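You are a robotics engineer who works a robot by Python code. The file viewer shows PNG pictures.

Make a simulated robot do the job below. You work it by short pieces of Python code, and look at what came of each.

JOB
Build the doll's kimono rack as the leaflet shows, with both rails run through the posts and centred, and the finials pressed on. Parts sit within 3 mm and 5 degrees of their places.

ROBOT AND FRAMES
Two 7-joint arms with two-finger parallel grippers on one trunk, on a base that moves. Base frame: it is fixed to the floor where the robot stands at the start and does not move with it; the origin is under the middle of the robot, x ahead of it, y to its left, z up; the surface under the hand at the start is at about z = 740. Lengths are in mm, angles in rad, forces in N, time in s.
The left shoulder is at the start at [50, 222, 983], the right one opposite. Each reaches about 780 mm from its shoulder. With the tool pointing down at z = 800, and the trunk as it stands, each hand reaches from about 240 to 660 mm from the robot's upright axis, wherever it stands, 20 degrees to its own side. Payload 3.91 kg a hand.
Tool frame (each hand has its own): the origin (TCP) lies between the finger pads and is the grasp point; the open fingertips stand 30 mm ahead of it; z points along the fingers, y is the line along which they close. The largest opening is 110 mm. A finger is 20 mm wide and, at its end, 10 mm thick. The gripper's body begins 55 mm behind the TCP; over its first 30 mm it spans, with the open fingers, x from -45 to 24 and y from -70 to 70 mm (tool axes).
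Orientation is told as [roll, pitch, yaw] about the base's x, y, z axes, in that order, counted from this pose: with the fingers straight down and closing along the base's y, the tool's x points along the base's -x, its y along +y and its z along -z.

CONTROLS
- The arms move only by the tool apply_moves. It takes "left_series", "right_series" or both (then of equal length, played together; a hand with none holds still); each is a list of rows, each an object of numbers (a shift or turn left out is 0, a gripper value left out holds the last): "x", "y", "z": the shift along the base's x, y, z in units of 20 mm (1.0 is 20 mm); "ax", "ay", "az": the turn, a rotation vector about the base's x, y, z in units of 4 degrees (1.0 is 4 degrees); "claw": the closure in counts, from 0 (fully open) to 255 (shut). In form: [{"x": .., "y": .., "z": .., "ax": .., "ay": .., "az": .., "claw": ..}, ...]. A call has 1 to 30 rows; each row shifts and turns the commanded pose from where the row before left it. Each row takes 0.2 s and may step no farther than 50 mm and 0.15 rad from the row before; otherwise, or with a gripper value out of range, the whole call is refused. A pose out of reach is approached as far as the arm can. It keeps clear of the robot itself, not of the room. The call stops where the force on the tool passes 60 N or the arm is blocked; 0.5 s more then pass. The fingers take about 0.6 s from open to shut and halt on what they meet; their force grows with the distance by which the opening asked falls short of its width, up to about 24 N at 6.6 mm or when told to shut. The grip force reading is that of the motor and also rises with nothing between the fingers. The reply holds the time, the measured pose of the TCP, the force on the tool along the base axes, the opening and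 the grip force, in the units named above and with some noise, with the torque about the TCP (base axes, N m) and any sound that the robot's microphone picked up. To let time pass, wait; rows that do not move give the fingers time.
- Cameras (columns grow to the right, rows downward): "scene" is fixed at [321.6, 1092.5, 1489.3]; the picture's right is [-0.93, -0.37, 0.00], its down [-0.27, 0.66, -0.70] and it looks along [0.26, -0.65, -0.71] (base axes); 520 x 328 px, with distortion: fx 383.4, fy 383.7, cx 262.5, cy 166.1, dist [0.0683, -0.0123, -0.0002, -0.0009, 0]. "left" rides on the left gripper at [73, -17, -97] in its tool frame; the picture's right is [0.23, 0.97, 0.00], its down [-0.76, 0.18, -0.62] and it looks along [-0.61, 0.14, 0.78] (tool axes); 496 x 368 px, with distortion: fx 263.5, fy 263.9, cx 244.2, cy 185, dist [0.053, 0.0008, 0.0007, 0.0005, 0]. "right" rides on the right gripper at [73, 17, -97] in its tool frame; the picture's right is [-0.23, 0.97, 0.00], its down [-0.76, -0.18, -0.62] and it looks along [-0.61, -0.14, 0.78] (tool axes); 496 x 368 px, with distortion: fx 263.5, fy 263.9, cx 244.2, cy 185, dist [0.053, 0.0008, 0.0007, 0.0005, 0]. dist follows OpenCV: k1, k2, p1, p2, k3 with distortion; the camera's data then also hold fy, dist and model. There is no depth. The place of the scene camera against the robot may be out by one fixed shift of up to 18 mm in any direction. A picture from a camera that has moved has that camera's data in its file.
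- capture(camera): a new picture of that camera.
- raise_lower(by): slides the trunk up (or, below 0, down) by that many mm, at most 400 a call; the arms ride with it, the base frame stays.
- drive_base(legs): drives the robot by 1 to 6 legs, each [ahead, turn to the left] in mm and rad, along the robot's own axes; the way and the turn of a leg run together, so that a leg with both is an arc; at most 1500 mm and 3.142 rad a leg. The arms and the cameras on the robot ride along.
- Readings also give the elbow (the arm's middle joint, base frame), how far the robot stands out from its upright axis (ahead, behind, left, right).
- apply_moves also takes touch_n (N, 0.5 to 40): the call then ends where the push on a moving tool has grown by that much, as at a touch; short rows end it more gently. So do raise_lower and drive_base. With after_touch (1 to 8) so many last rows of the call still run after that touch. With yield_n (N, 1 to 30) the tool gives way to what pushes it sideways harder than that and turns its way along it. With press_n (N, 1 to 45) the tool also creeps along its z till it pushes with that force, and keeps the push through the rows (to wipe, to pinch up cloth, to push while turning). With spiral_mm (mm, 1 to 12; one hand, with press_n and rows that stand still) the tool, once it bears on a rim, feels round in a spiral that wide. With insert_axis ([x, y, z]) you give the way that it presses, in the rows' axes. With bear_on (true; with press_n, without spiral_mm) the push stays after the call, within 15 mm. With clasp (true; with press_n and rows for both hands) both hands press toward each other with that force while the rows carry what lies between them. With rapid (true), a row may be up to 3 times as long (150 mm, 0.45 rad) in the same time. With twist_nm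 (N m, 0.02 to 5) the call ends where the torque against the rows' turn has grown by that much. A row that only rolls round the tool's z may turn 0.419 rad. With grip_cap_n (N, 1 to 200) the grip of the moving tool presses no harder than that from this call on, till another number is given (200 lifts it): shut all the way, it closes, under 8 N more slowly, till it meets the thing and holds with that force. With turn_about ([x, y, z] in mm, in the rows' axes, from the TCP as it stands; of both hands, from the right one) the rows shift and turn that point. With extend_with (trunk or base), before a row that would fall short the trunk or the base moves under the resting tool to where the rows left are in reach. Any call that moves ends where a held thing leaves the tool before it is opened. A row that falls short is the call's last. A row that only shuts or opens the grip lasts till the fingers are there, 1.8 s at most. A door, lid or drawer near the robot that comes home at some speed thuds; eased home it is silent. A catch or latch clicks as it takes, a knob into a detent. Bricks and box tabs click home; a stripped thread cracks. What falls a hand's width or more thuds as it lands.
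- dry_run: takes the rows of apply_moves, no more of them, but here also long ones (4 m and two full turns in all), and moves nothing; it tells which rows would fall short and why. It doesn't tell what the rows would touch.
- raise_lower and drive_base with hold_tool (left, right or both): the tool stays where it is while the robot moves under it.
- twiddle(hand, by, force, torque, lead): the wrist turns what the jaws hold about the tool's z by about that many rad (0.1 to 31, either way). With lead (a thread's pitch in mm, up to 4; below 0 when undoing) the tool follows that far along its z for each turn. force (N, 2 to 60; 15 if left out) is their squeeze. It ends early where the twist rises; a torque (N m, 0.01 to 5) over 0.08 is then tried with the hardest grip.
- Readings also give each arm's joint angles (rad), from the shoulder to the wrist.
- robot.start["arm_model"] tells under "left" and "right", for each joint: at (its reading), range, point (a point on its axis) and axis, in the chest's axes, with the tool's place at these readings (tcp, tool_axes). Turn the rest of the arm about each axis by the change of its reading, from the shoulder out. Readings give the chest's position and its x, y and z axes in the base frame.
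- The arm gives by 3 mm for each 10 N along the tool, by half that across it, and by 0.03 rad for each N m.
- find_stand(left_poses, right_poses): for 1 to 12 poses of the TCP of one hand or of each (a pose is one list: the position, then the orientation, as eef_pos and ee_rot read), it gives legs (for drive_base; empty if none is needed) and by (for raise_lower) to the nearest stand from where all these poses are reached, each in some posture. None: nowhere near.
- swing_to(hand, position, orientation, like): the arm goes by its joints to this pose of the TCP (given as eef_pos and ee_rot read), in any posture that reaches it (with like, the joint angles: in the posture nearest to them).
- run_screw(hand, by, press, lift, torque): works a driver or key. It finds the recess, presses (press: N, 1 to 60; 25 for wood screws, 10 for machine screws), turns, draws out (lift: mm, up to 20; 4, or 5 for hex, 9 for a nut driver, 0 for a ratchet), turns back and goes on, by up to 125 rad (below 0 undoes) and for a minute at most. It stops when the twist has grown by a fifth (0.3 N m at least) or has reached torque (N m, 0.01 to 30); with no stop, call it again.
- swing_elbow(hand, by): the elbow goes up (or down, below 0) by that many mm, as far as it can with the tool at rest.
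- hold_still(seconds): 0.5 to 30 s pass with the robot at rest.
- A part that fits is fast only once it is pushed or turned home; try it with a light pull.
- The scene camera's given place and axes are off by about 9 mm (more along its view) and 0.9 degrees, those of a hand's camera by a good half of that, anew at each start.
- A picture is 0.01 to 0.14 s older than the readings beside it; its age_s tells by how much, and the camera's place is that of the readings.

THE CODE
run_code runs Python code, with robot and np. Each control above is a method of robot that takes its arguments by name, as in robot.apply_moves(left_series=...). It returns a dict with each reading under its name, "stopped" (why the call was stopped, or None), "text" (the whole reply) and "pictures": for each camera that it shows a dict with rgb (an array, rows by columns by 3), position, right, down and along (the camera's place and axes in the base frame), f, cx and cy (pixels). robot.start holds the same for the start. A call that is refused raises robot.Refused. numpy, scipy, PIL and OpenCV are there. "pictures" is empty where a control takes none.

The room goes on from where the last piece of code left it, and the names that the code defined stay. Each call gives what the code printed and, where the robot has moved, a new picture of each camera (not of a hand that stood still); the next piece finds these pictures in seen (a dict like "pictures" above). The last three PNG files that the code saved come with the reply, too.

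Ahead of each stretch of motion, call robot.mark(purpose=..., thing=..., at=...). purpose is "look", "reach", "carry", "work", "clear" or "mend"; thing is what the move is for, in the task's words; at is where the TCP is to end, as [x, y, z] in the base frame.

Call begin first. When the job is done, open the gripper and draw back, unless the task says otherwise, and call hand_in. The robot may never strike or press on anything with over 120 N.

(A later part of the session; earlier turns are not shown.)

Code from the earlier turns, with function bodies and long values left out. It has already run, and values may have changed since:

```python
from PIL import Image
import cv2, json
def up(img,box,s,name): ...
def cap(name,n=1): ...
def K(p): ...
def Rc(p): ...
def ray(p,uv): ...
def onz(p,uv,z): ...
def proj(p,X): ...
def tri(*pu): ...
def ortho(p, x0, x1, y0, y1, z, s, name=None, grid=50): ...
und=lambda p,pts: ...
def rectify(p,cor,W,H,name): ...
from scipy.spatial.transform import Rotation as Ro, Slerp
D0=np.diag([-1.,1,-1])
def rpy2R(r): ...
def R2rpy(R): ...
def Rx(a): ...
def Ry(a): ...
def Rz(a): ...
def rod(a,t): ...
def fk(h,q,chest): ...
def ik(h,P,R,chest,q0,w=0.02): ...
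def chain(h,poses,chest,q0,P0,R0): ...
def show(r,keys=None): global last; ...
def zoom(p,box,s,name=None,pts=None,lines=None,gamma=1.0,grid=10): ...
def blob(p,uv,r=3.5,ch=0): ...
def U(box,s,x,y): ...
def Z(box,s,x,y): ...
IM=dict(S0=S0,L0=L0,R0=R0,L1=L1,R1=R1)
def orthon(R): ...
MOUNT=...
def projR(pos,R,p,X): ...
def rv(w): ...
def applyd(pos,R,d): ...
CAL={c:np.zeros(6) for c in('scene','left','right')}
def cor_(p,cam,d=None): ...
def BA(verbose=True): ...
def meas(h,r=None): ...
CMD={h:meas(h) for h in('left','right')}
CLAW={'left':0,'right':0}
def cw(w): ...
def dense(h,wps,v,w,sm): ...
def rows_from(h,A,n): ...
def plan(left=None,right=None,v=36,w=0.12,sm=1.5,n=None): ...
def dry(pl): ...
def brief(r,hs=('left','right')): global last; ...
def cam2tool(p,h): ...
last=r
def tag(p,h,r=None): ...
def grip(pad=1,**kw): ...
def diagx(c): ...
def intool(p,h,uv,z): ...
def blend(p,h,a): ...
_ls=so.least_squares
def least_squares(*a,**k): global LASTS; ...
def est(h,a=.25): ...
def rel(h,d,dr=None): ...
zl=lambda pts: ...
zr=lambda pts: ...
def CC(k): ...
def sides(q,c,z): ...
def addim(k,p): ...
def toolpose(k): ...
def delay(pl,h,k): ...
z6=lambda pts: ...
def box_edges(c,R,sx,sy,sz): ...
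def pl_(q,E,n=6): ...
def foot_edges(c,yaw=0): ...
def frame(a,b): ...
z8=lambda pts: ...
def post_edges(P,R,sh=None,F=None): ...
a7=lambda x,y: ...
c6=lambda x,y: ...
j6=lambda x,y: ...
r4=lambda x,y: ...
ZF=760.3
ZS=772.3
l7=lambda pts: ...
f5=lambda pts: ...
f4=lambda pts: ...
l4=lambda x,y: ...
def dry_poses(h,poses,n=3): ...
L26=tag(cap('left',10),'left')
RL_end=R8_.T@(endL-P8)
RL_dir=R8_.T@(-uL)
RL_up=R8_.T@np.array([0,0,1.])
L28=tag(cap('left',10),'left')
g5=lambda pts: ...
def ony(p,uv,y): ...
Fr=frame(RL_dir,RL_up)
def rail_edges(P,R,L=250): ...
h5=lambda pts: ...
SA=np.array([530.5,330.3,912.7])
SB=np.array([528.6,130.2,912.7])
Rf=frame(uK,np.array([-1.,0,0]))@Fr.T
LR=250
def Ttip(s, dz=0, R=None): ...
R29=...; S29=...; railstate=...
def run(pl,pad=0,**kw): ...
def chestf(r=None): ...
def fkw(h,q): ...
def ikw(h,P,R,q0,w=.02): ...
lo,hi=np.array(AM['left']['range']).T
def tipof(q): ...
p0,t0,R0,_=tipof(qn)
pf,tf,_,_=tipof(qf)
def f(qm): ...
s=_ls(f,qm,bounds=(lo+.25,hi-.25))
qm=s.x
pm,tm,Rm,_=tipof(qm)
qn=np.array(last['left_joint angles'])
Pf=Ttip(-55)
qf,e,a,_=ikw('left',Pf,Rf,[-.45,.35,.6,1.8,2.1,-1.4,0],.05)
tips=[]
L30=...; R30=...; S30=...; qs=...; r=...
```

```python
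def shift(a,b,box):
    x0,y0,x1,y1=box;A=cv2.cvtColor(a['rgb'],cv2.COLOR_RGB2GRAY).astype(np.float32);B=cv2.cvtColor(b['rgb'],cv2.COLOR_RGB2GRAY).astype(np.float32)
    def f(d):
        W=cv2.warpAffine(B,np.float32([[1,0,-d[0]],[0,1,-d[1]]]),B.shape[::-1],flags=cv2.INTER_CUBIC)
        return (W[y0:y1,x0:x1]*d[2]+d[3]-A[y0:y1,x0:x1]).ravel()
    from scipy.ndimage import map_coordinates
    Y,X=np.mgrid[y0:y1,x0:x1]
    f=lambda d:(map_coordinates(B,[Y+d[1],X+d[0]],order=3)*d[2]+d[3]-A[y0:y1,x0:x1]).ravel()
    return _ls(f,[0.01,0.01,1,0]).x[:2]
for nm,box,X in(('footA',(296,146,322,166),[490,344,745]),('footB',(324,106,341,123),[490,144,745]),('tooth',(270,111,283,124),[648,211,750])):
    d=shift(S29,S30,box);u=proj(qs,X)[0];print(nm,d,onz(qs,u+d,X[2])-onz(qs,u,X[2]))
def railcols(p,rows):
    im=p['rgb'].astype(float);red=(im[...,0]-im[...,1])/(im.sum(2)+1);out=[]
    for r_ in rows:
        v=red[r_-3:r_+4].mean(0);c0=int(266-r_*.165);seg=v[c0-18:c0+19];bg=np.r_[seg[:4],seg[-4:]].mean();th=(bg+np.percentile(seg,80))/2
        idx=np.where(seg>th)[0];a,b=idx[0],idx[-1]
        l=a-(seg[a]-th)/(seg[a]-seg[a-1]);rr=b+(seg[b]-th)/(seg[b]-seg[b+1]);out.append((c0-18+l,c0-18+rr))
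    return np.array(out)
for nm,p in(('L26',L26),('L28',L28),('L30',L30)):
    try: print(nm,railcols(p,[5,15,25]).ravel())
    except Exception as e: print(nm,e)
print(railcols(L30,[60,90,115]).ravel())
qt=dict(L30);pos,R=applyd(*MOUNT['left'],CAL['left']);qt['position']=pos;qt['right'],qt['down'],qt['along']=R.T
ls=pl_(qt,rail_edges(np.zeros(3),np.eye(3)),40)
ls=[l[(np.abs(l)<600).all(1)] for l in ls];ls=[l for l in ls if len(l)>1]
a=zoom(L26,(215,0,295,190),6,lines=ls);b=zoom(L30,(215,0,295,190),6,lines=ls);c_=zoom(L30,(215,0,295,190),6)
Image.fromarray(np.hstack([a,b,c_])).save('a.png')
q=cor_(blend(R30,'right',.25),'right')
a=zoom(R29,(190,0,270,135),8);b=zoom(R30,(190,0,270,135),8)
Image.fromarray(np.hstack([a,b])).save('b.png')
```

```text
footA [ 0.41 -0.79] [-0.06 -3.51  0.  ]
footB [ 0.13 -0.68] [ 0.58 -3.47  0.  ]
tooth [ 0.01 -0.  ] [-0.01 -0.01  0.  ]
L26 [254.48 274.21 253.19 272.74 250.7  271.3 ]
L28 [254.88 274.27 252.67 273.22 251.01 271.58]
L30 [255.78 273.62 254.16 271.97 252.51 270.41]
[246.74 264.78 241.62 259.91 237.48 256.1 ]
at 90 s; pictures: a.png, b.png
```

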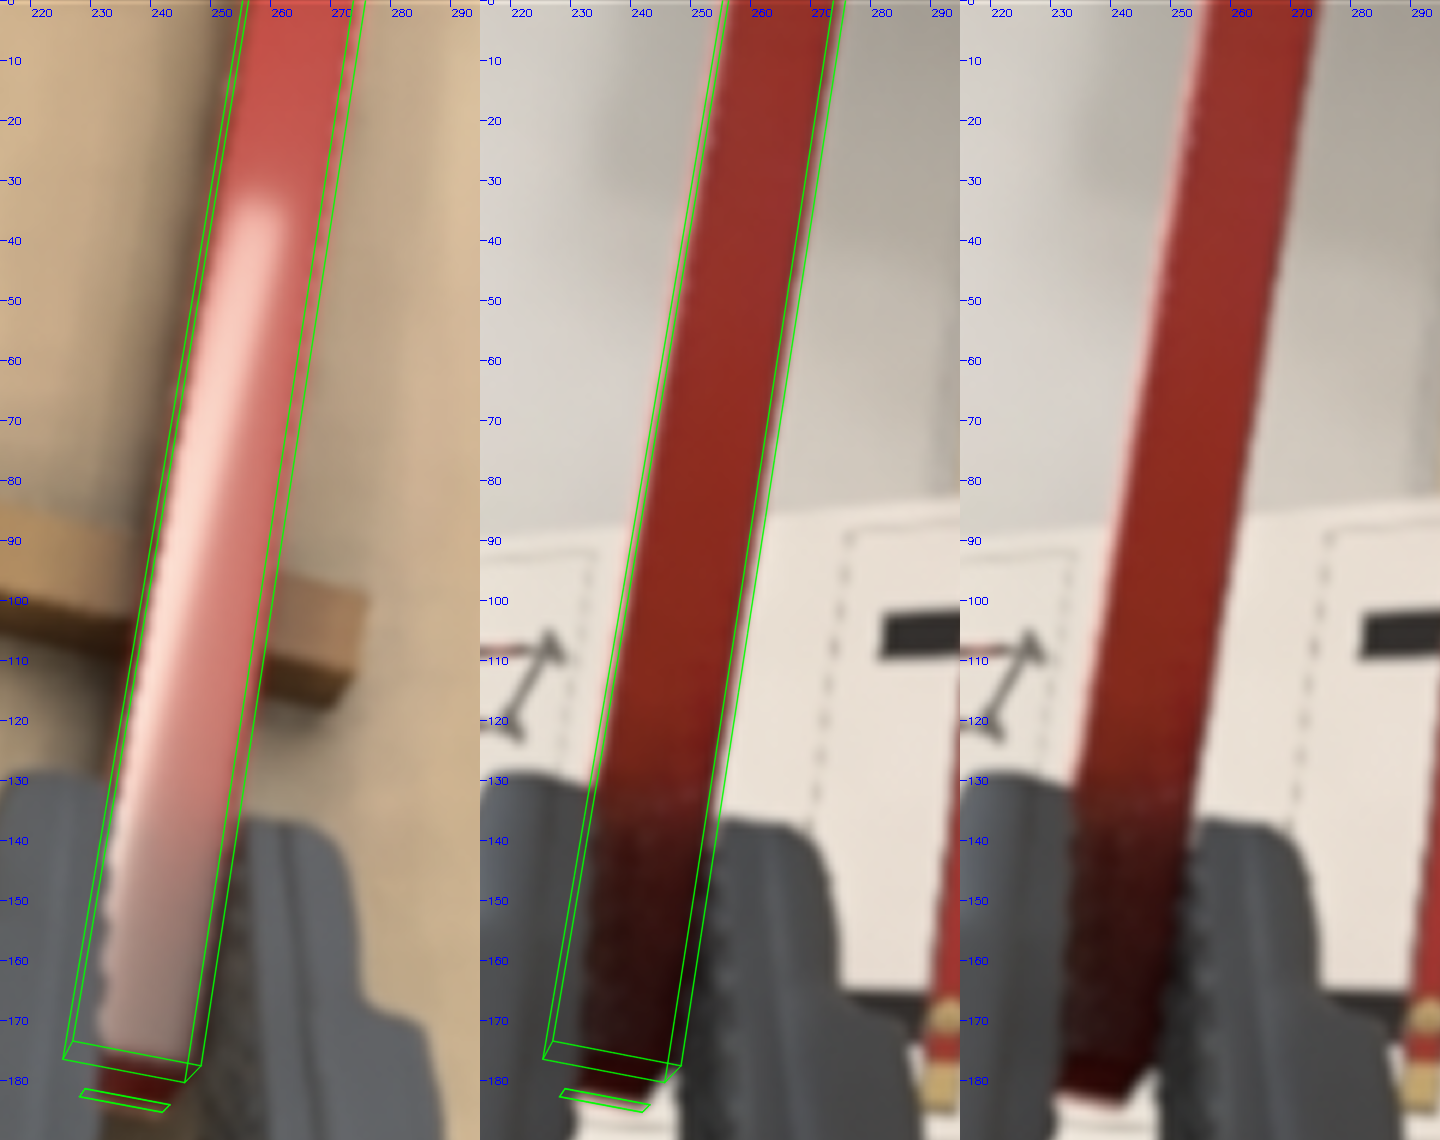

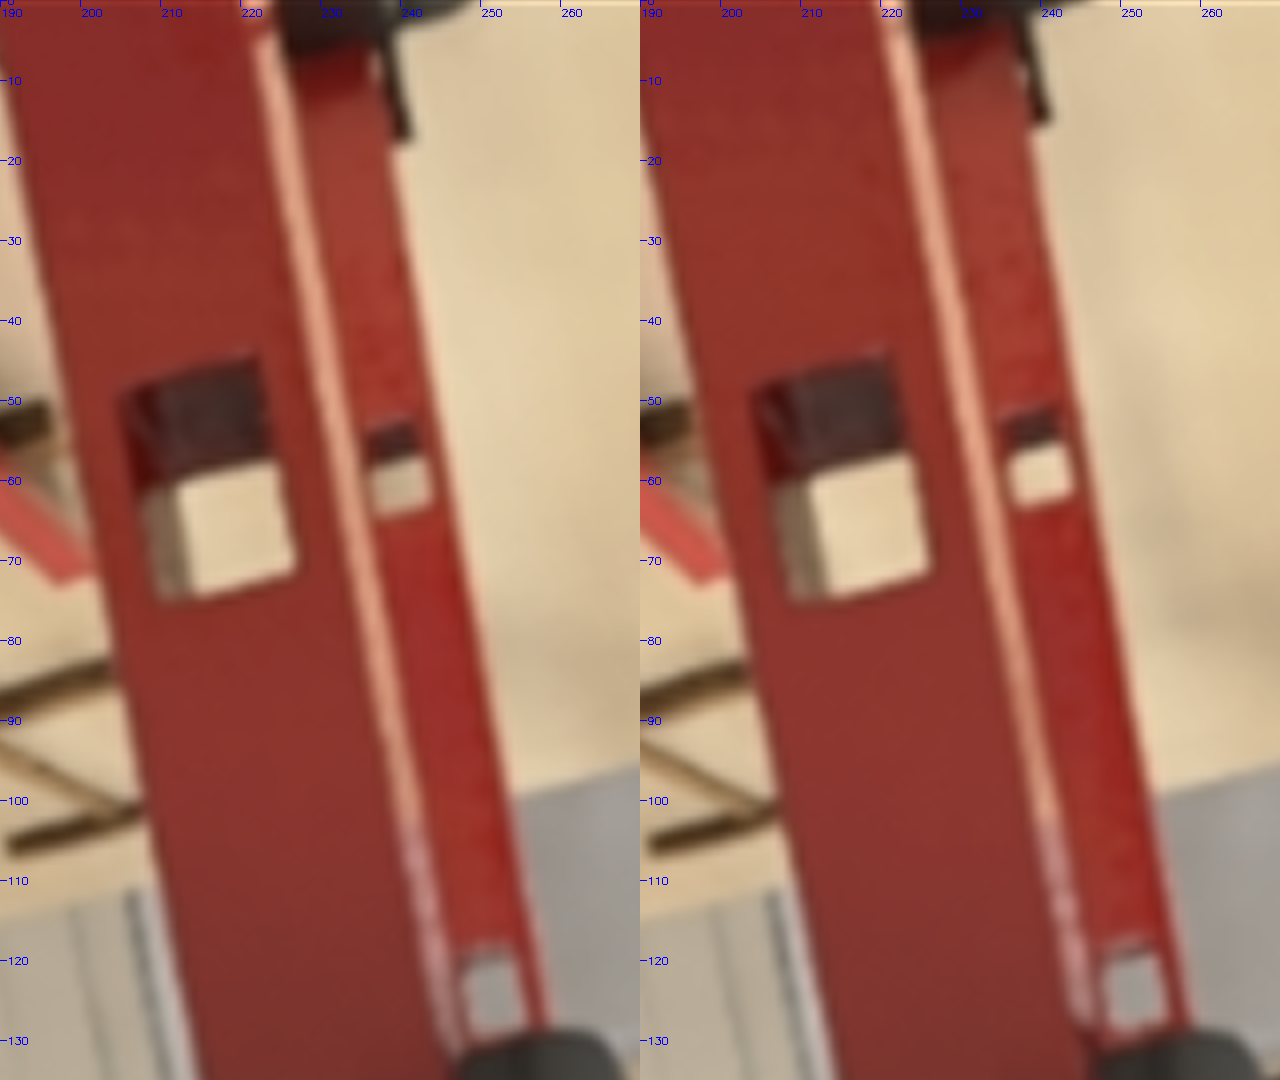

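```python
SA=np.array([530.5,326.8,912.7]);SB=np.array([528.7,129.0,912.7]);uK=(SB-SA)/np.linalg.norm(SB-SA)
Rf=frame(uK,np.array([-1.,0,0]))@Fr.T
def railstate():
    Pl,Rl=est('left');e=Pl+Rl@RL_end;d=Rl@RL_dir;t=e+LR*d
    a=e+d*(SA[1]-e[1])/d[1];b=e+d*(SB[1]-e[1])/d[1]
    print('rear',e,'tip',t,'s',round((t-SA)@uK,1),'dir err',(d-uK)*1000,'roll',round((Rl@RL_up)[2]*1000,1),'| at A',(a-SA)[[0,2]],'at B',(b-SB)[[0,2]]);return Pl,Rl
def errs(h):
    P,R=est(h);return P-CMD[h][0],Ro.from_matrix(R@CMD[h][1].T).as_rotvec()
def views(tagn,boxR=(220,90,280,160)):
    global qs,q
    Pl,Rl=est('left');Rr=tag(cap('right',10),'right');Ss=cap('scene',16);Ll=tag(cap('left',6),'left')
    q=cor_(blend(Rr,'right',.25),'right');qs=cor_(Ss,'scene');s=720//(boxR[2]-boxR[0])
    a=zoom(Rr,boxR,s);b=zoom(Rr,boxR,s,lines=pl_(q,rail_edges(Pl,Rl)))
    Image.fromarray(np.hstack([a,b])).save('a.png')
    a=zoom(Ss,(270,35,345,170),8);b=zoom(Ss,(270,35,345,170),8,lines=pl_(qs,rail_edges(Pl,Rl)+box_edges(SA,np.eye(3),9.2,16,13.2)+box_edges(SB,np.eye(3),9.2,16,13.2)))
    Image.fromarray(np.hstack([a,b])).save('b.png');VW[tagn]=(Ss,Rr,Ll)
    for nm,box,X in(('footA',(296,146,322,166),[490,344,745]),('footB',(324,106,341,123),[490,144,745])):
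        d=shift(S30,Ss,box);u=proj(qs,X)[0];print(nm,'moved',(onz(qs,u+d,X[2])-onz(qs,u,X[2]))[:2],end=' ')
    print()
VW={}
eP,eR=errs('left');print(eP,eR*1000)
pl=plan(left=[(Ttip(-14,.3)-.7*eP*[1,0,1],rv(-.7*eR)@Rf)],v=10,sm=1)
r=run(pl,pad=2);railstate();views(31)
```

```text
[ 0.31  0.62 -0.9 ] [ 1.86 -1.57  3.48]
t 91.5 stopped: None chest z 1170.3
  left pos [514.4 592.  914.2] err [-0.43  0.22  0.39] roterr(mrad) [ 1. -3.  6.] F [-0.1, 0.3, -0.6] T [0.03, 0.02, -0.02] w 11.0 24.1
    q [-0.66, 0.449, 0.513, 1.953, 2.25, -1.114, -0.08] elbow [115.8, 660.6, 951.0]
  >> left_mean force: [0.26, -0.07, -0.08]
  >> right_mean force: [-0.27, -0.45, -0.27]
  >> left joints allow a turn about the tool's z of: [3.142, -3.491]
rear [533.23 590.9  914.24] tip [531.53 340.91 913.99] s -14.1 dir err [ 2.32 -0.02 -1.  ] roll 0.3 | at A [0.94 1.28] at B [1.4  1.08]
footA moved [-0.04  0.03] footB moved [-0.05  0.03]
at 92 s; pictures: scene, left, a.png, b.png
```

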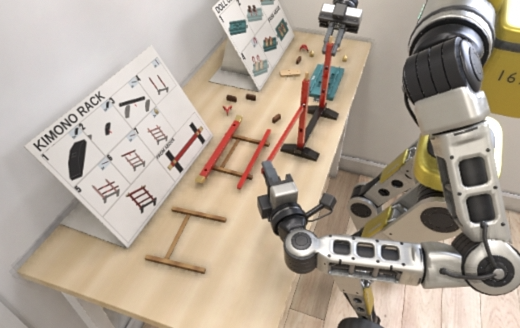

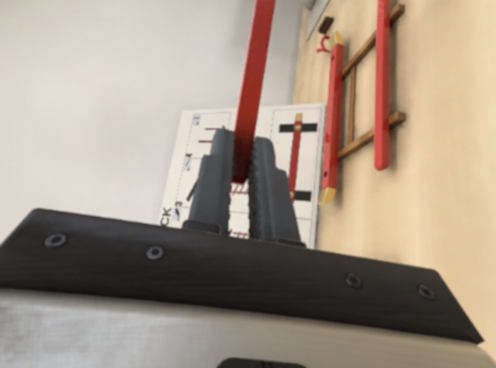

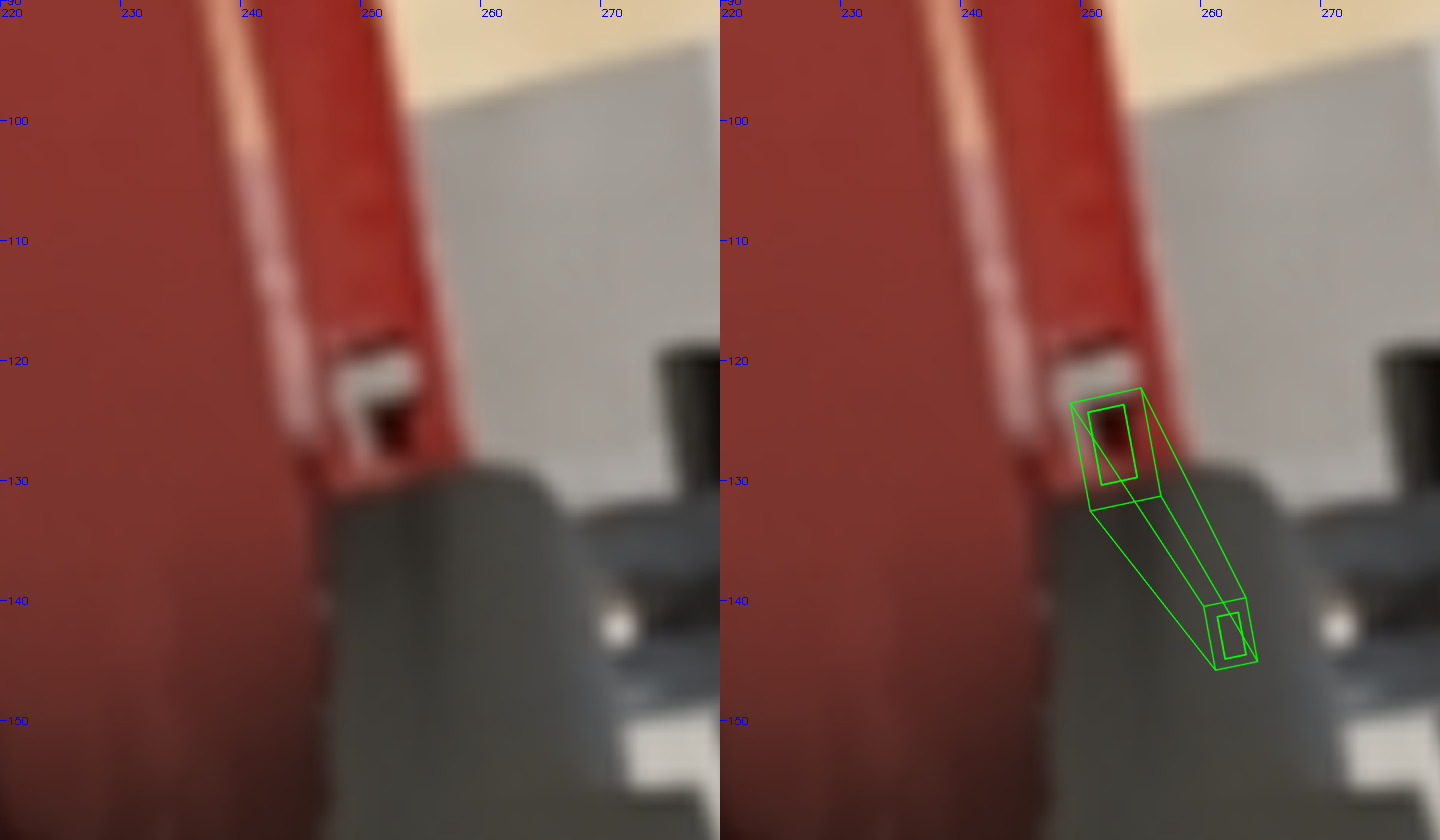

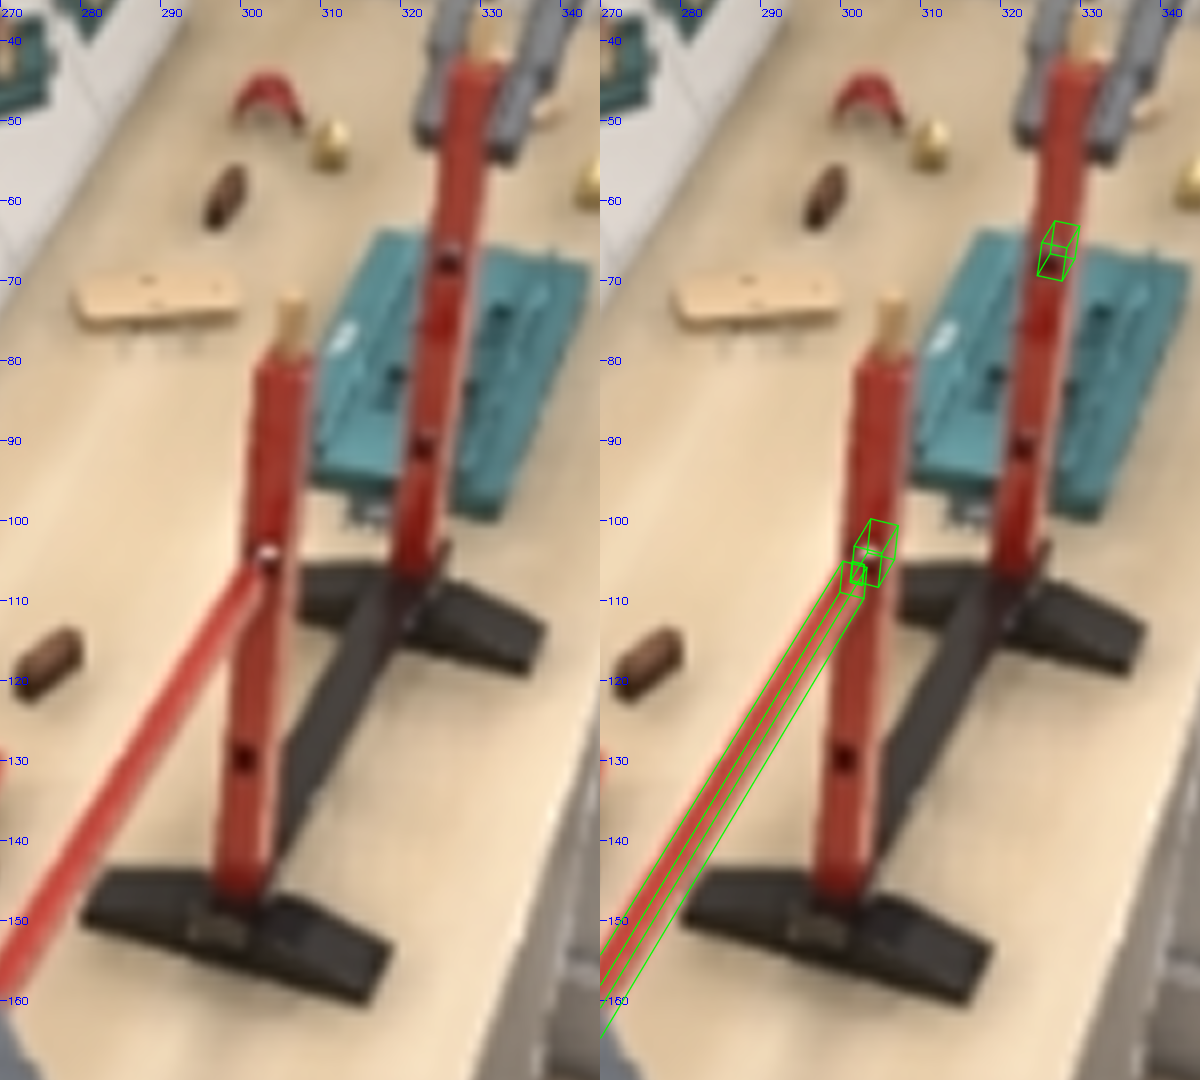

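```python
robot.mark(purpose='work',thing='first rail through the posts',at=[float(x) for x in Ttip(225)])
def feed(ds,dx=0,dz=0,dr=None,v=3,first=3,**kw):
    P,R=CMD['left'];R2=R if dr is None else rv(np.array(dr)/1000)@R;c=np.array([dx,0,dz])
    pl=plan(left=[(P+c+uK*first,R2,None,min(v,2.5)),(P+c+uK*ds,R2,None,v)],v=v,sm=.6)
    return run(pl,pad=2,**kw)
r=feed(36,dx=-.2,dz=-.9,v=3,touch_n=2.5);railstate();views(32,(210,60,290,160))
```

```text
t 95.0 stopped: None chest z 1170.3
  left pos [514.4 557.3 913.6] err [0.09 1.51 0.69] roterr(mrad) [ 4. -2.  6.] F [-0.2, -0.6, -0.4] T [0.11, 0.01, 0.03] w 11.0 24.0
    q [-0.67, 0.405, 0.442, 2.039, 2.18, -1.037, -0.066] elbow [114.2, 649.6, 946.1]
  >> left_mean force: [0.05, 0.05, -0.83]
  >> right_mean force: [0.3, 0.33, -0.32]
  >> left joints allow a turn about the tool's z of: [3.142, -3.491]
rear [532.07 556.82 913.16] tip [530.5  306.82 912.49] s 20.0 dir err [ 2.82 -0.02 -2.69] roll -1.3 | at A [ 0.13 -0.16] at B [ 0.68 -0.69]
footA moved [-0.26 -0.26] footB moved [-0.09 -0.  ]
at 95 s; pictures: scene, left, a.png, b.png
```

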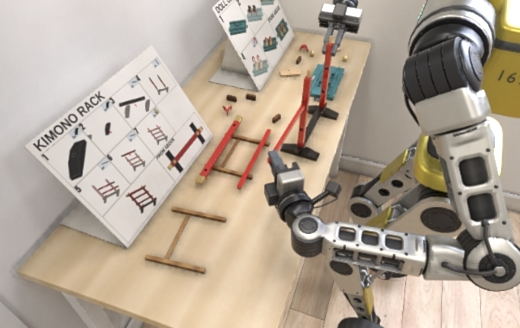

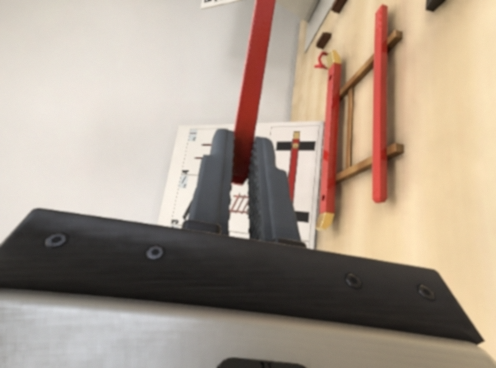

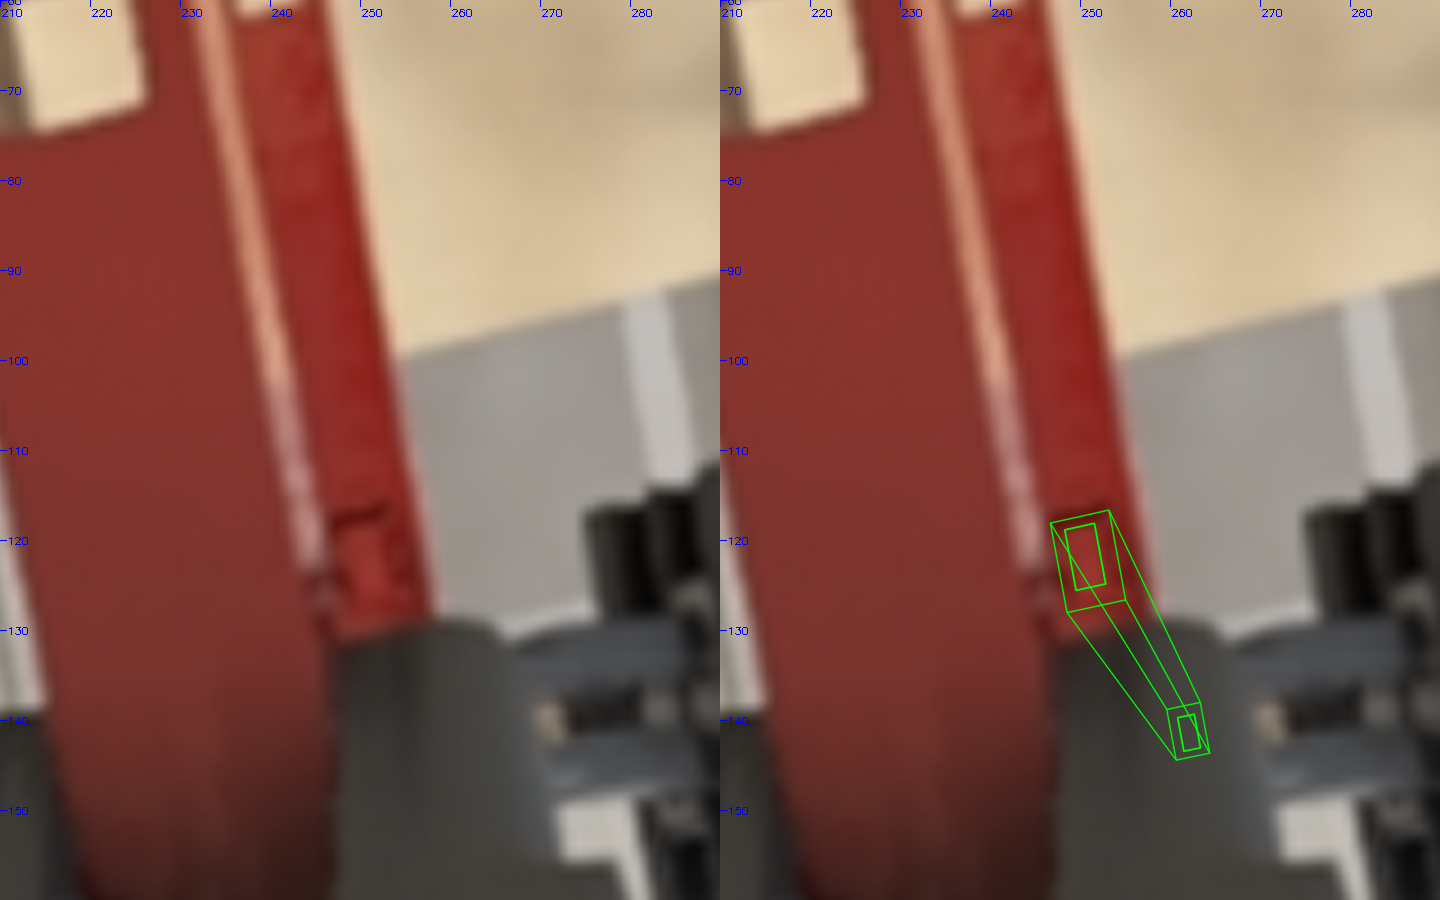

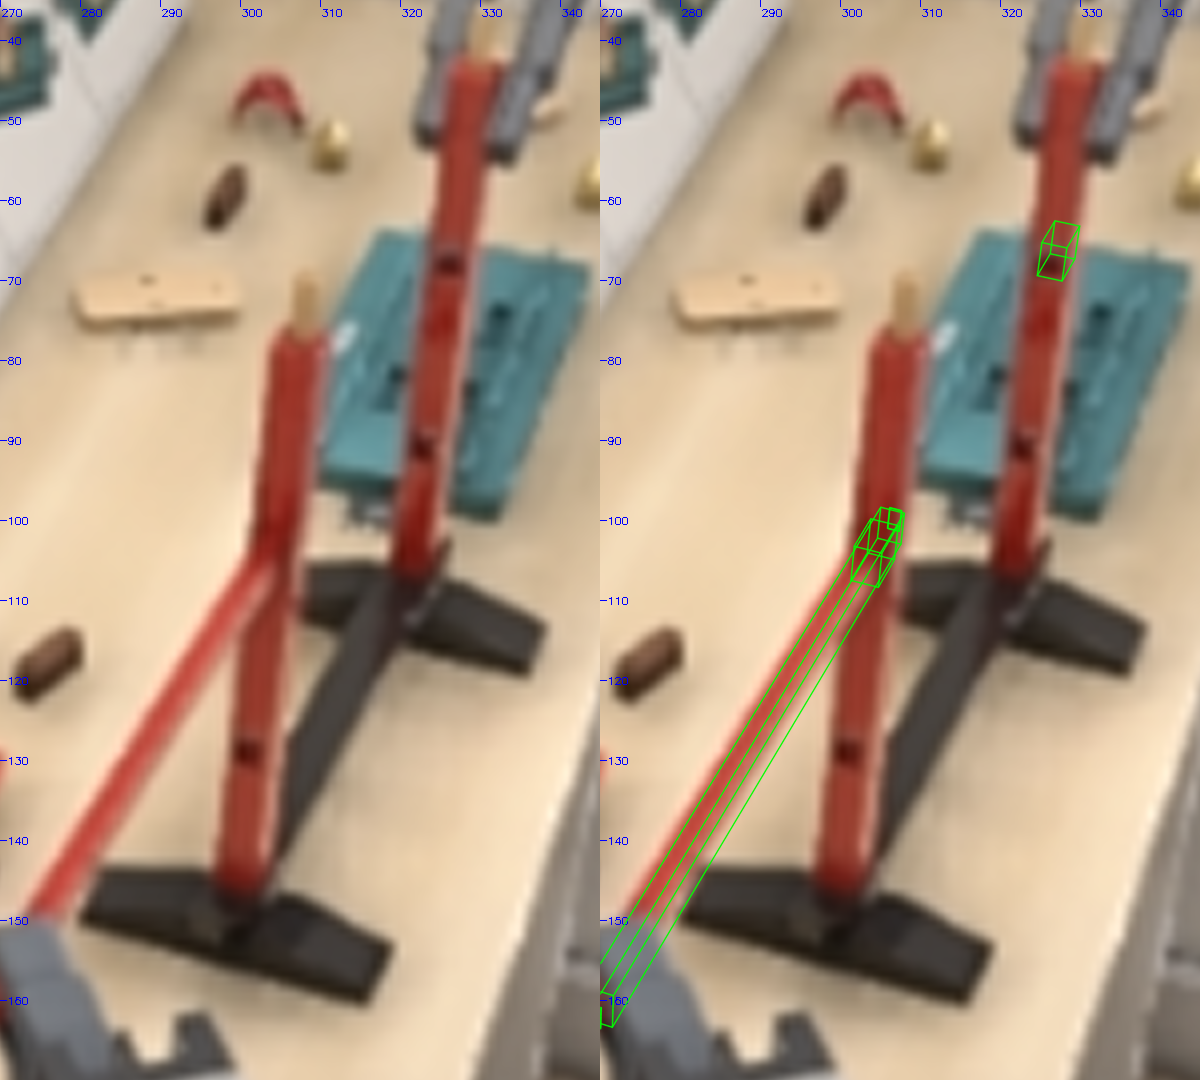

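```python
r=feed(60,dx=0,dz=-.8,v=5,touch_n=2.5);railstate();views(33,(210,60,290,160))
```

```text
t 96.4 stopped: stopped in row 5 (left hand): the force on the tool changed by as much as was asked; the commanded pose now lies on the row's line, as far along as the tool got chest z 1170.3
  left pos [515.  549.6 911.6] err [0. 0. 0.] roterr(mrad) [0. 0. 0.] F [0.3, -0.4, -0.2] T [0.01, 0.02, 0.0] w 11.0 23.5
    q [-0.667, 0.396, 0.424, 2.051, 2.164, -1.021, -0.063] elbow [112.8, 649.7, 947.8]
  >> left joints allow a turn about the tool's z of: [3.142, -3.491]
  >> stopped in row 5 (left hand): the force on the tool changed by as much as was asked; the commanded pose now lies on the row's line, as far along as the tool got
rear [533.39 549.65 912.23] tip [531.5  299.66 912.08] s 27.1 dir err [ 1.53 -0.01 -0.59] roll -0.2 | at A [ 1.2  -0.61] at B [ 1.5  -0.72]
footA moved [ 0.95 -6.18] footB moved [ 0.43 -6.6 ]
at 96 s; pictures: scene, left, a.png, b.png
```

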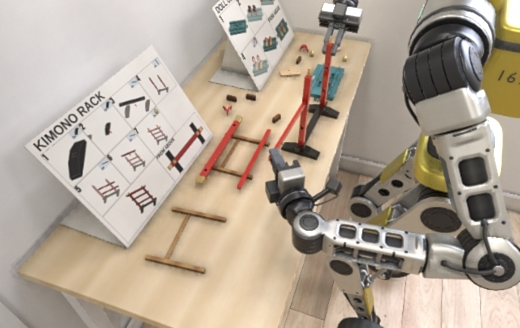

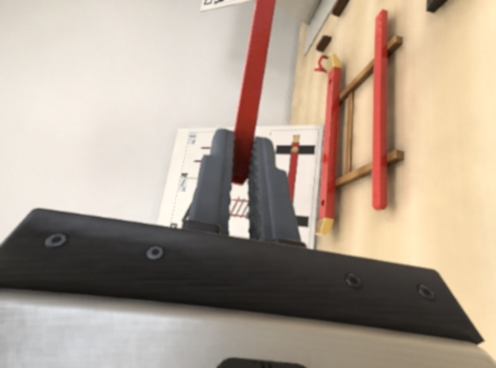

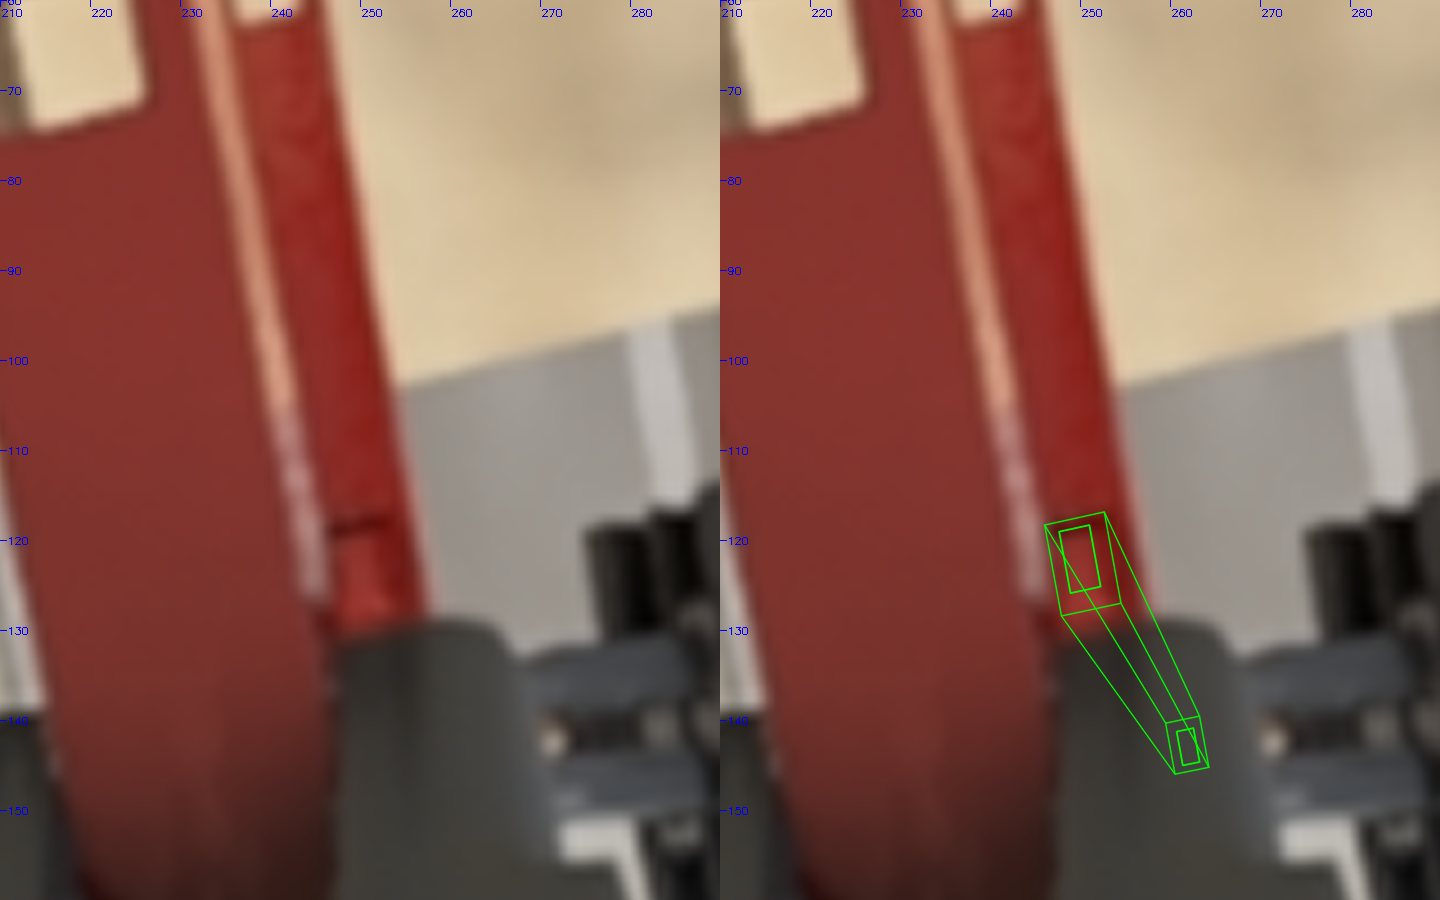

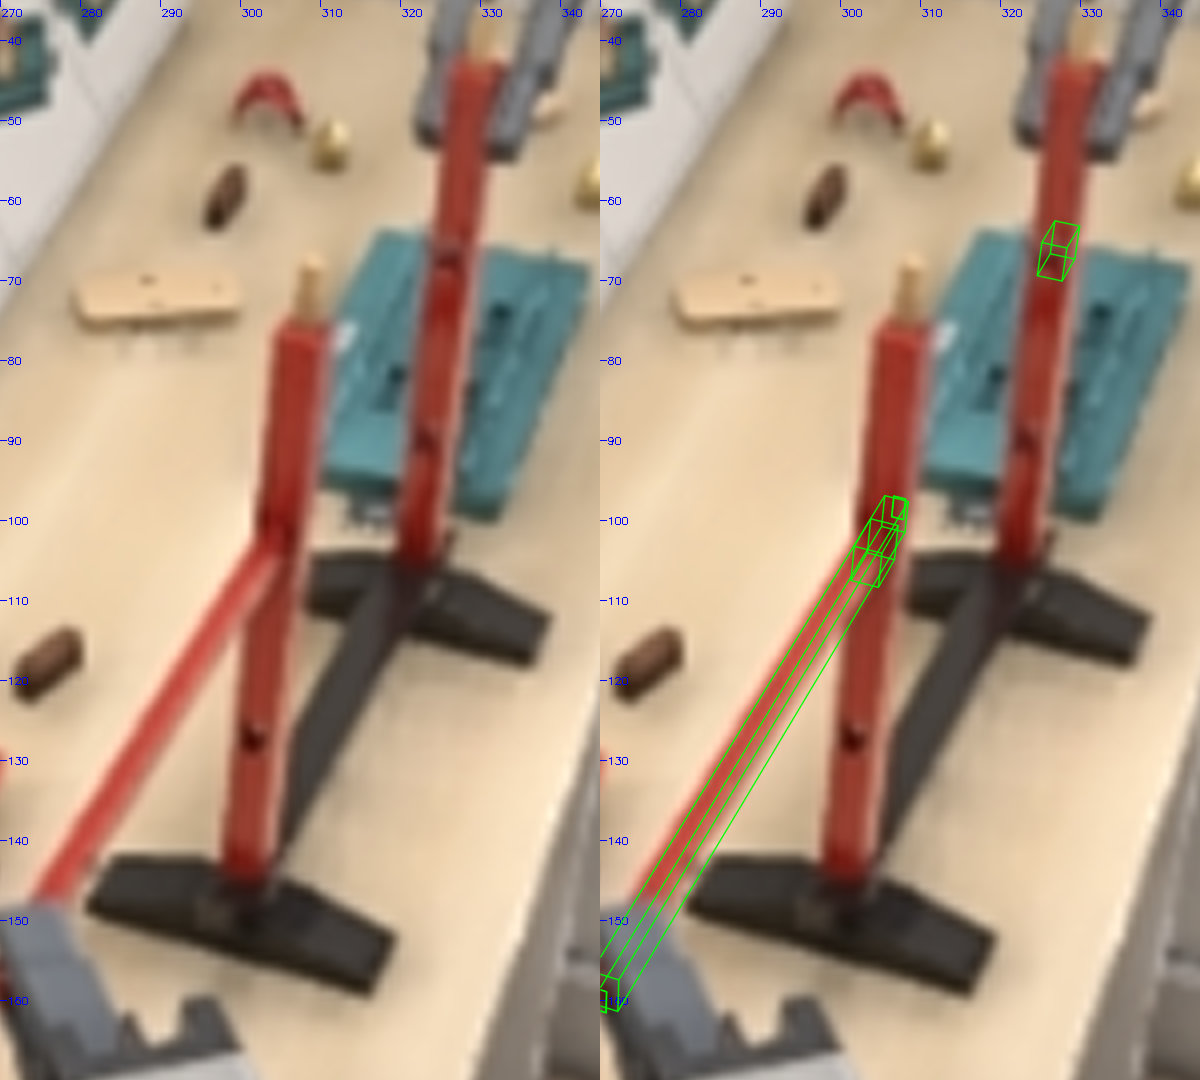

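```python
CMD['right']=meas('right')
robot.mark(purpose='mend',thing='first rail (free it from the leaning post)',at=[float(x) for x in CMD['left'][0]+[0,8,0]])
r=robot.apply_moves(right_series=[{'claw':cw(40)},{'x':0.0},{'x':0.0},{'x':0.0}],left_series=[{'x':0.0},{'y':.15},{'y':.15},{'y':.1}])
CLAW['right']=cw(40);CMD['left']=rel('left',[0,8,0]);brief(r)
S34=cap('scene',16);R34=tag(cap('right',10),'right')
P0,R0=CMD['right']
pl=plan(right=[(P0+[0,-32,50],R0),([530,190,1068],Rx(22)@Rz(35)@D0),([531,320,1052],D0,cw(44))],sm=1.2)
ok=dry(pl)
for Pr,Rr in pl['right'][1]: print(Pr.round(),'tips',(Pr+Rr@[10,22,30]).round(),(Pr+Rr@[10,-22,30]).round(),'cam',(Pr+Rr@MOUNT['right'][0]).round())
zoom(S34,(270,20,360,170),8,'a.png');zoom(R34,(140,0,330,250),5,'b.png',gamma=.8)
```

```text
t 97.9 stopped: None chest z 1170.3
  left pos [515.4 558.5 912.2] err [0.4 0.9 0.6] roterr(mrad) [0. 0. 0.] F [-0.3, 0.0, -0.2] T [0.03, 0.0, 0.0] w 11.0 24.1
    q [-0.665, 0.403, 0.443, 2.032, 2.182, -1.044, -0.066] elbow [113.8, 649.1, 947.9]
  right pos [528.3 111.7 973. ] err [ 0.1 -0.1 -0.2] roterr(mrad) [10.  4. -0.] F [0.1, 0.8, 0.2] T [-0.01, 0.01, 0.01] w 39.8 0.0
    q [1.241, 1.422, -1.545, 2.154, 2.302, -0.852, -1.306] elbow [306.5, -216.8, 1151.1]
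  >> left joints allow a turn about the tool's z of: [3.142, -3.491]
  >> right joints allow a turn about the tool's z of: [4.363, -1.745]
20 rows: every row is in reach
[528. 110. 976.] tips [506. 129. 950.] [550. 129. 950.] cam [511. -11. 973.]
[528.  98. 995.] tips [506. 116. 970.] [550. 116. 970.] cam [511. -24. 993.]
[ 528.   85. 1019.] tips [506. 104. 993.] [550. 103. 993.] cam [ 510.  -36. 1018.]
[ 528.   92. 1028.] tips [ 506.  111. 1003.] [ 550.  107. 1000.] cam [ 502.  -28. 1034.]
[ 529.  103. 1033.] tips [ 506.  122. 1008.] [ 550.  115. 1003.] cam [ 493.  -13. 1047.]
[ 529.  115. 1037.] tips [ 507.  135. 1013.] [ 549.  123. 1006.] cam [ 485.    2. 1060.]
[ 529.  126. 1042.] tips [ 507.  146. 1018.] [ 547.  132. 1009.] cam [ 478.   19. 1074.]
[ 529.  138. 1047.] tips [ 507.  158. 1023.] [ 546.  140. 1012.] cam [ 472.   37. 1088.]
[ 529.  149. 1051.] tips [ 508.  170. 1028.] [ 544.  148. 1016.] cam [ 468.   56. 1101.]
[ 530.  161. 1056.] tips [ 508.  182. 1032.] [ 541.  157. 1020.] cam [ 464.   75. 1115.]
[ 530.  172. 1061.] tips [ 508.  194. 1037.] [ 539.  165. 1024.] cam [ 462.   95. 1128.]
[ 530.  184. 1065.] tips [ 509.  206. 1042.] [ 536.  174. 1028.] cam [ 461.  116. 1141.]
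[ 530.  200. 1067.] tips [ 510.  223. 1043.] [ 534.  188. 1030.] cam [ 458.  143. 1148.]
[ 530.  220. 1064.] tips [ 512.  244. 1040.] [ 532.  206. 1029.] cam [ 455.  176. 1151.]
[ 530.  242. 1062.] tips [ 514.  265. 1036.] [ 530.  225. 1027.] cam [ 454.  210. 1152.]
[ 531.  262. 1059.] tips [ 516.  286. 1032.] [ 528.  244. 1025.] cam [ 453.  243. 1152.]
[ 531.  284. 1056.] tips [ 518.  307. 1028.] [ 525.  264. 1024.] cam [ 454.  278. 1152.]
[ 531.  304. 1054.] tips [ 520.  327. 1025.] [ 523.  283. 1023.] cam [ 456.  311. 1151.]
[ 531.  318. 1052.] tips [ 521.  340. 1022.] [ 521.  296. 1022.] cam [ 458.  334. 1149.]
[ 531.  320. 1052.] tips [ 521.  342. 1022.] [ 521.  298. 1022.] cam [ 458.  337. 1149.]
at 98 s; pictures: scene, right, left, a.png, b.png
```

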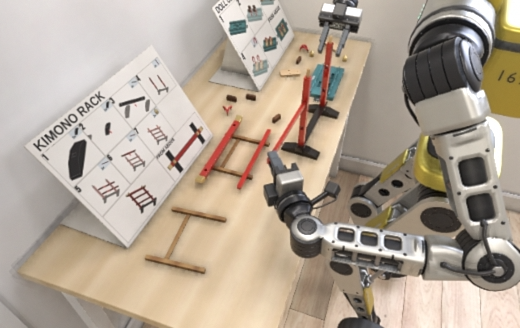

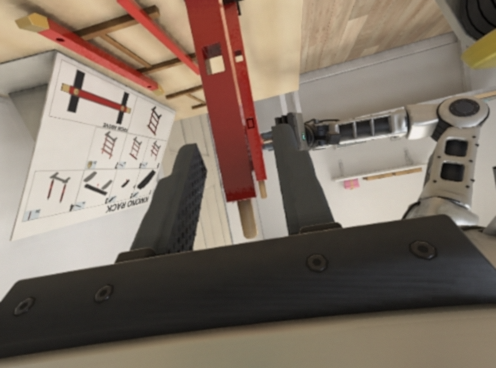

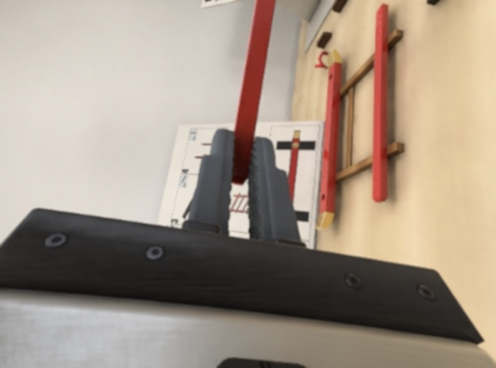

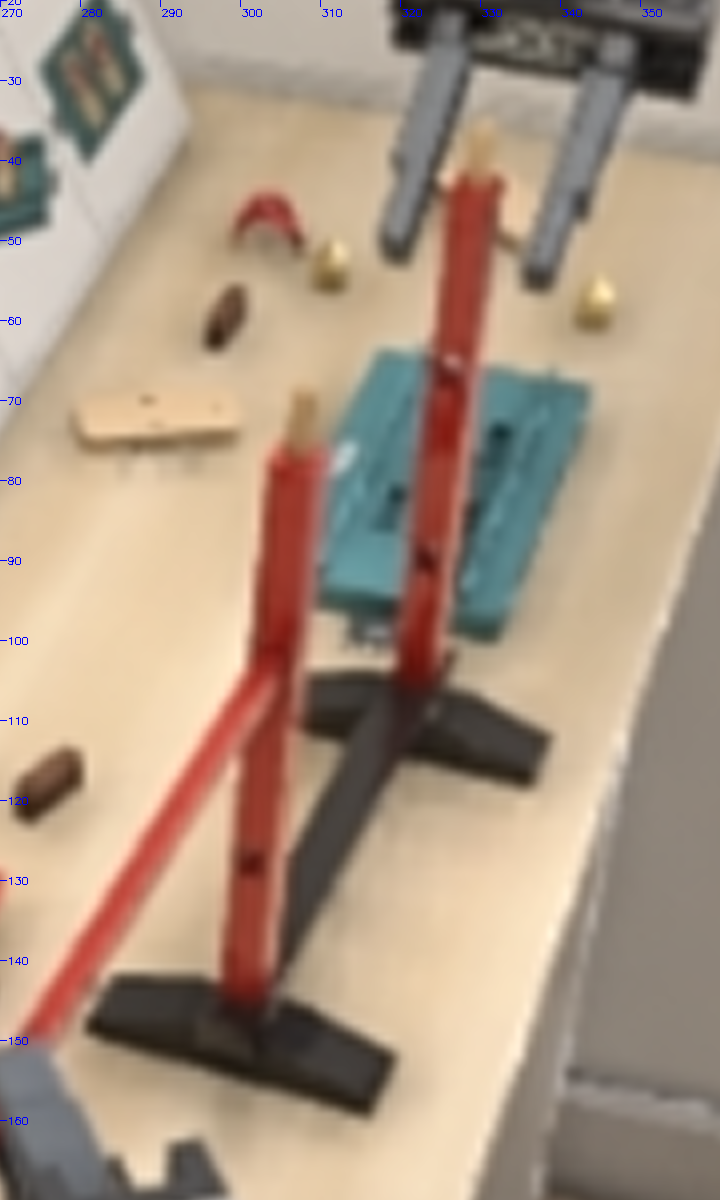

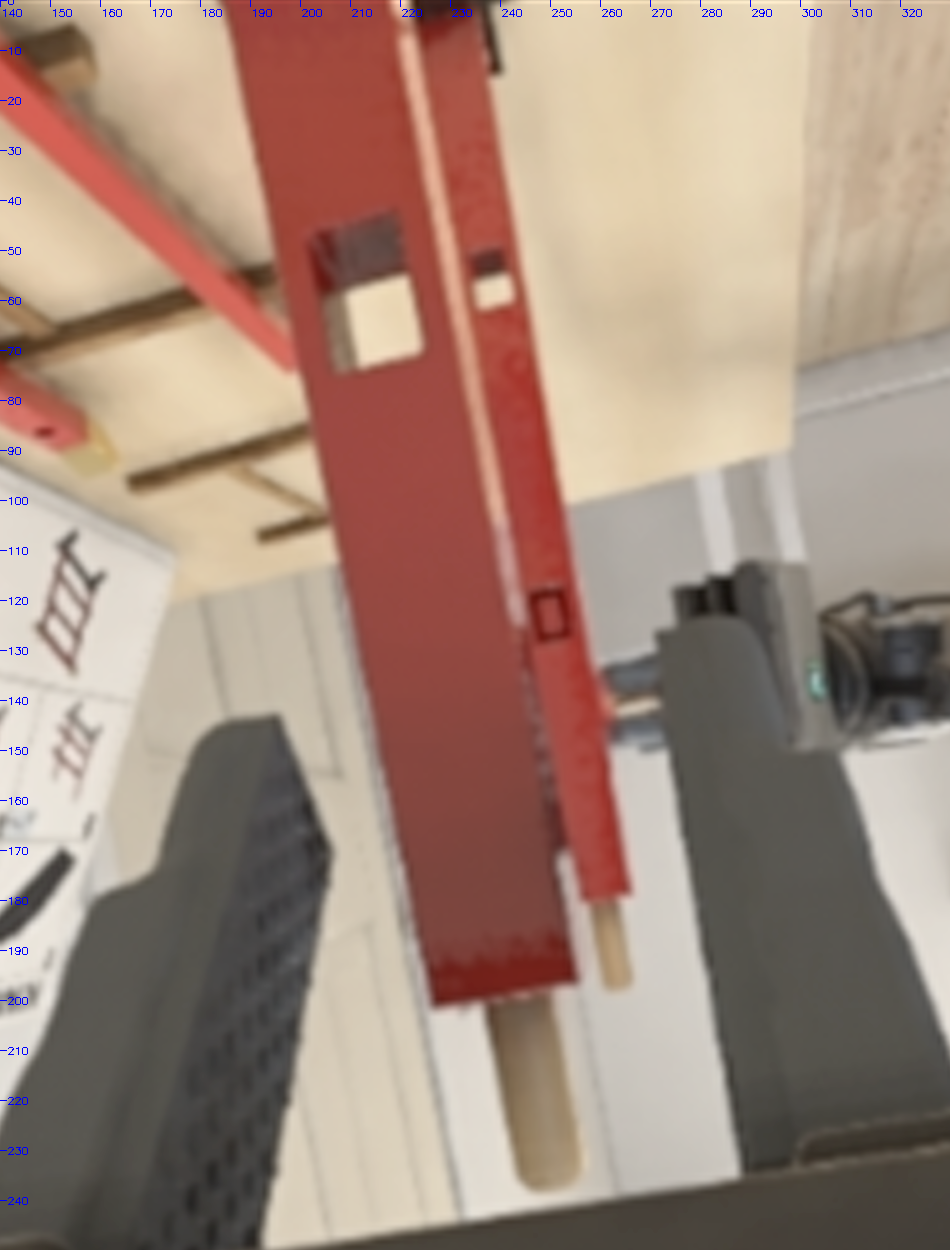

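```python
qs=cor_(S34,'scene')
def baseshift(Ss,ref=None):
    out=[]
    for nm,box,X in(('footA',(296,146,322,166),[490,344,745]),('footB',(326,106,341,123),[490,144,745])):
        d=shift(ref or S30,Ss,box);u=proj(qs,X)[0];out.append((onz(qs,u+d,X[2])-onz(qs,u,X[2]))[:2])
    return out
print(baseshift(S34))
q=cor_(blend(R34,'right',.25),'right')
X=np.array([ony(q,u,118.5) for u in g5([(305,232),(398,209),(424,352),(331,374)])]);print('B slot',X.mean(0),np.linalg.norm(X-np.roll(X,1,0),axis=1))
print('A slot',ony(q,g5([(550,613)])[0],309),'A lo',ony(q,g5([(491,279)])[0],311))
pl=plan(right=[(P0+[0,-34,58],R0),([530,190,1072],Rx(22)@Rz(35)@D0),([531,320,1050],D0,cw(44))],sm=1.2)
if dry(pl):
    robot.mark(purpose='reach',thing='near post (to steady it)',at=[531,320.5,984])
    r=run(pl,pad=1)
    R35=tag(cap('right',10),'right');addim('R35',R35);q=cor_(IM['R35'],'right')
    E=foot_edges(np.array([531.2,320.5,ZF]))+box_edges(np.array([531.2,320.5,ZS+105]),np.eye(3),16,16,210)+box_edges(np.array([530.4,220.5,ZS-6]),Rz(-.4),22,242,12)+rail_edges(*est('left'))
    zoom(R35,(100,0,400,200),5,'a.png',gamma=.8,lines=pl_(q,E,12));zoom(R35,(100,0,400,200),5,'b.png',gamma=.8)
```

```text
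[array([ 0.48, -5.92]), array([ 0.26, -6.21])]
B slot [529.18 118.5  912.24] [13.39  9.33 13.34  9.41]
A slot [531.58 309.   911.52] A lo [530.89 311.   832.27]
20 rows: every row is in reach
t 102.6 stopped: None chest z 1170.8
  right pos [ 533.4  320.8 1049.2] err [ 2.4  0.8 -0.8] roterr(mrad) [ -3. -10.   1.] F [0.0, -0.5, -0.5] T [-0.01, -0.01, -0.01] w 43.9 0.1
    q [1.88, 0.194, -1.628, 1.888, 1.85, -1.484, 1.655] elbow [533.9, 30.8, 1259.3]
  >> right joints allow a turn about the tool's z of: [1.92, -4.712]
at 103 s; pictures: scene, right, a.png, b.png
```

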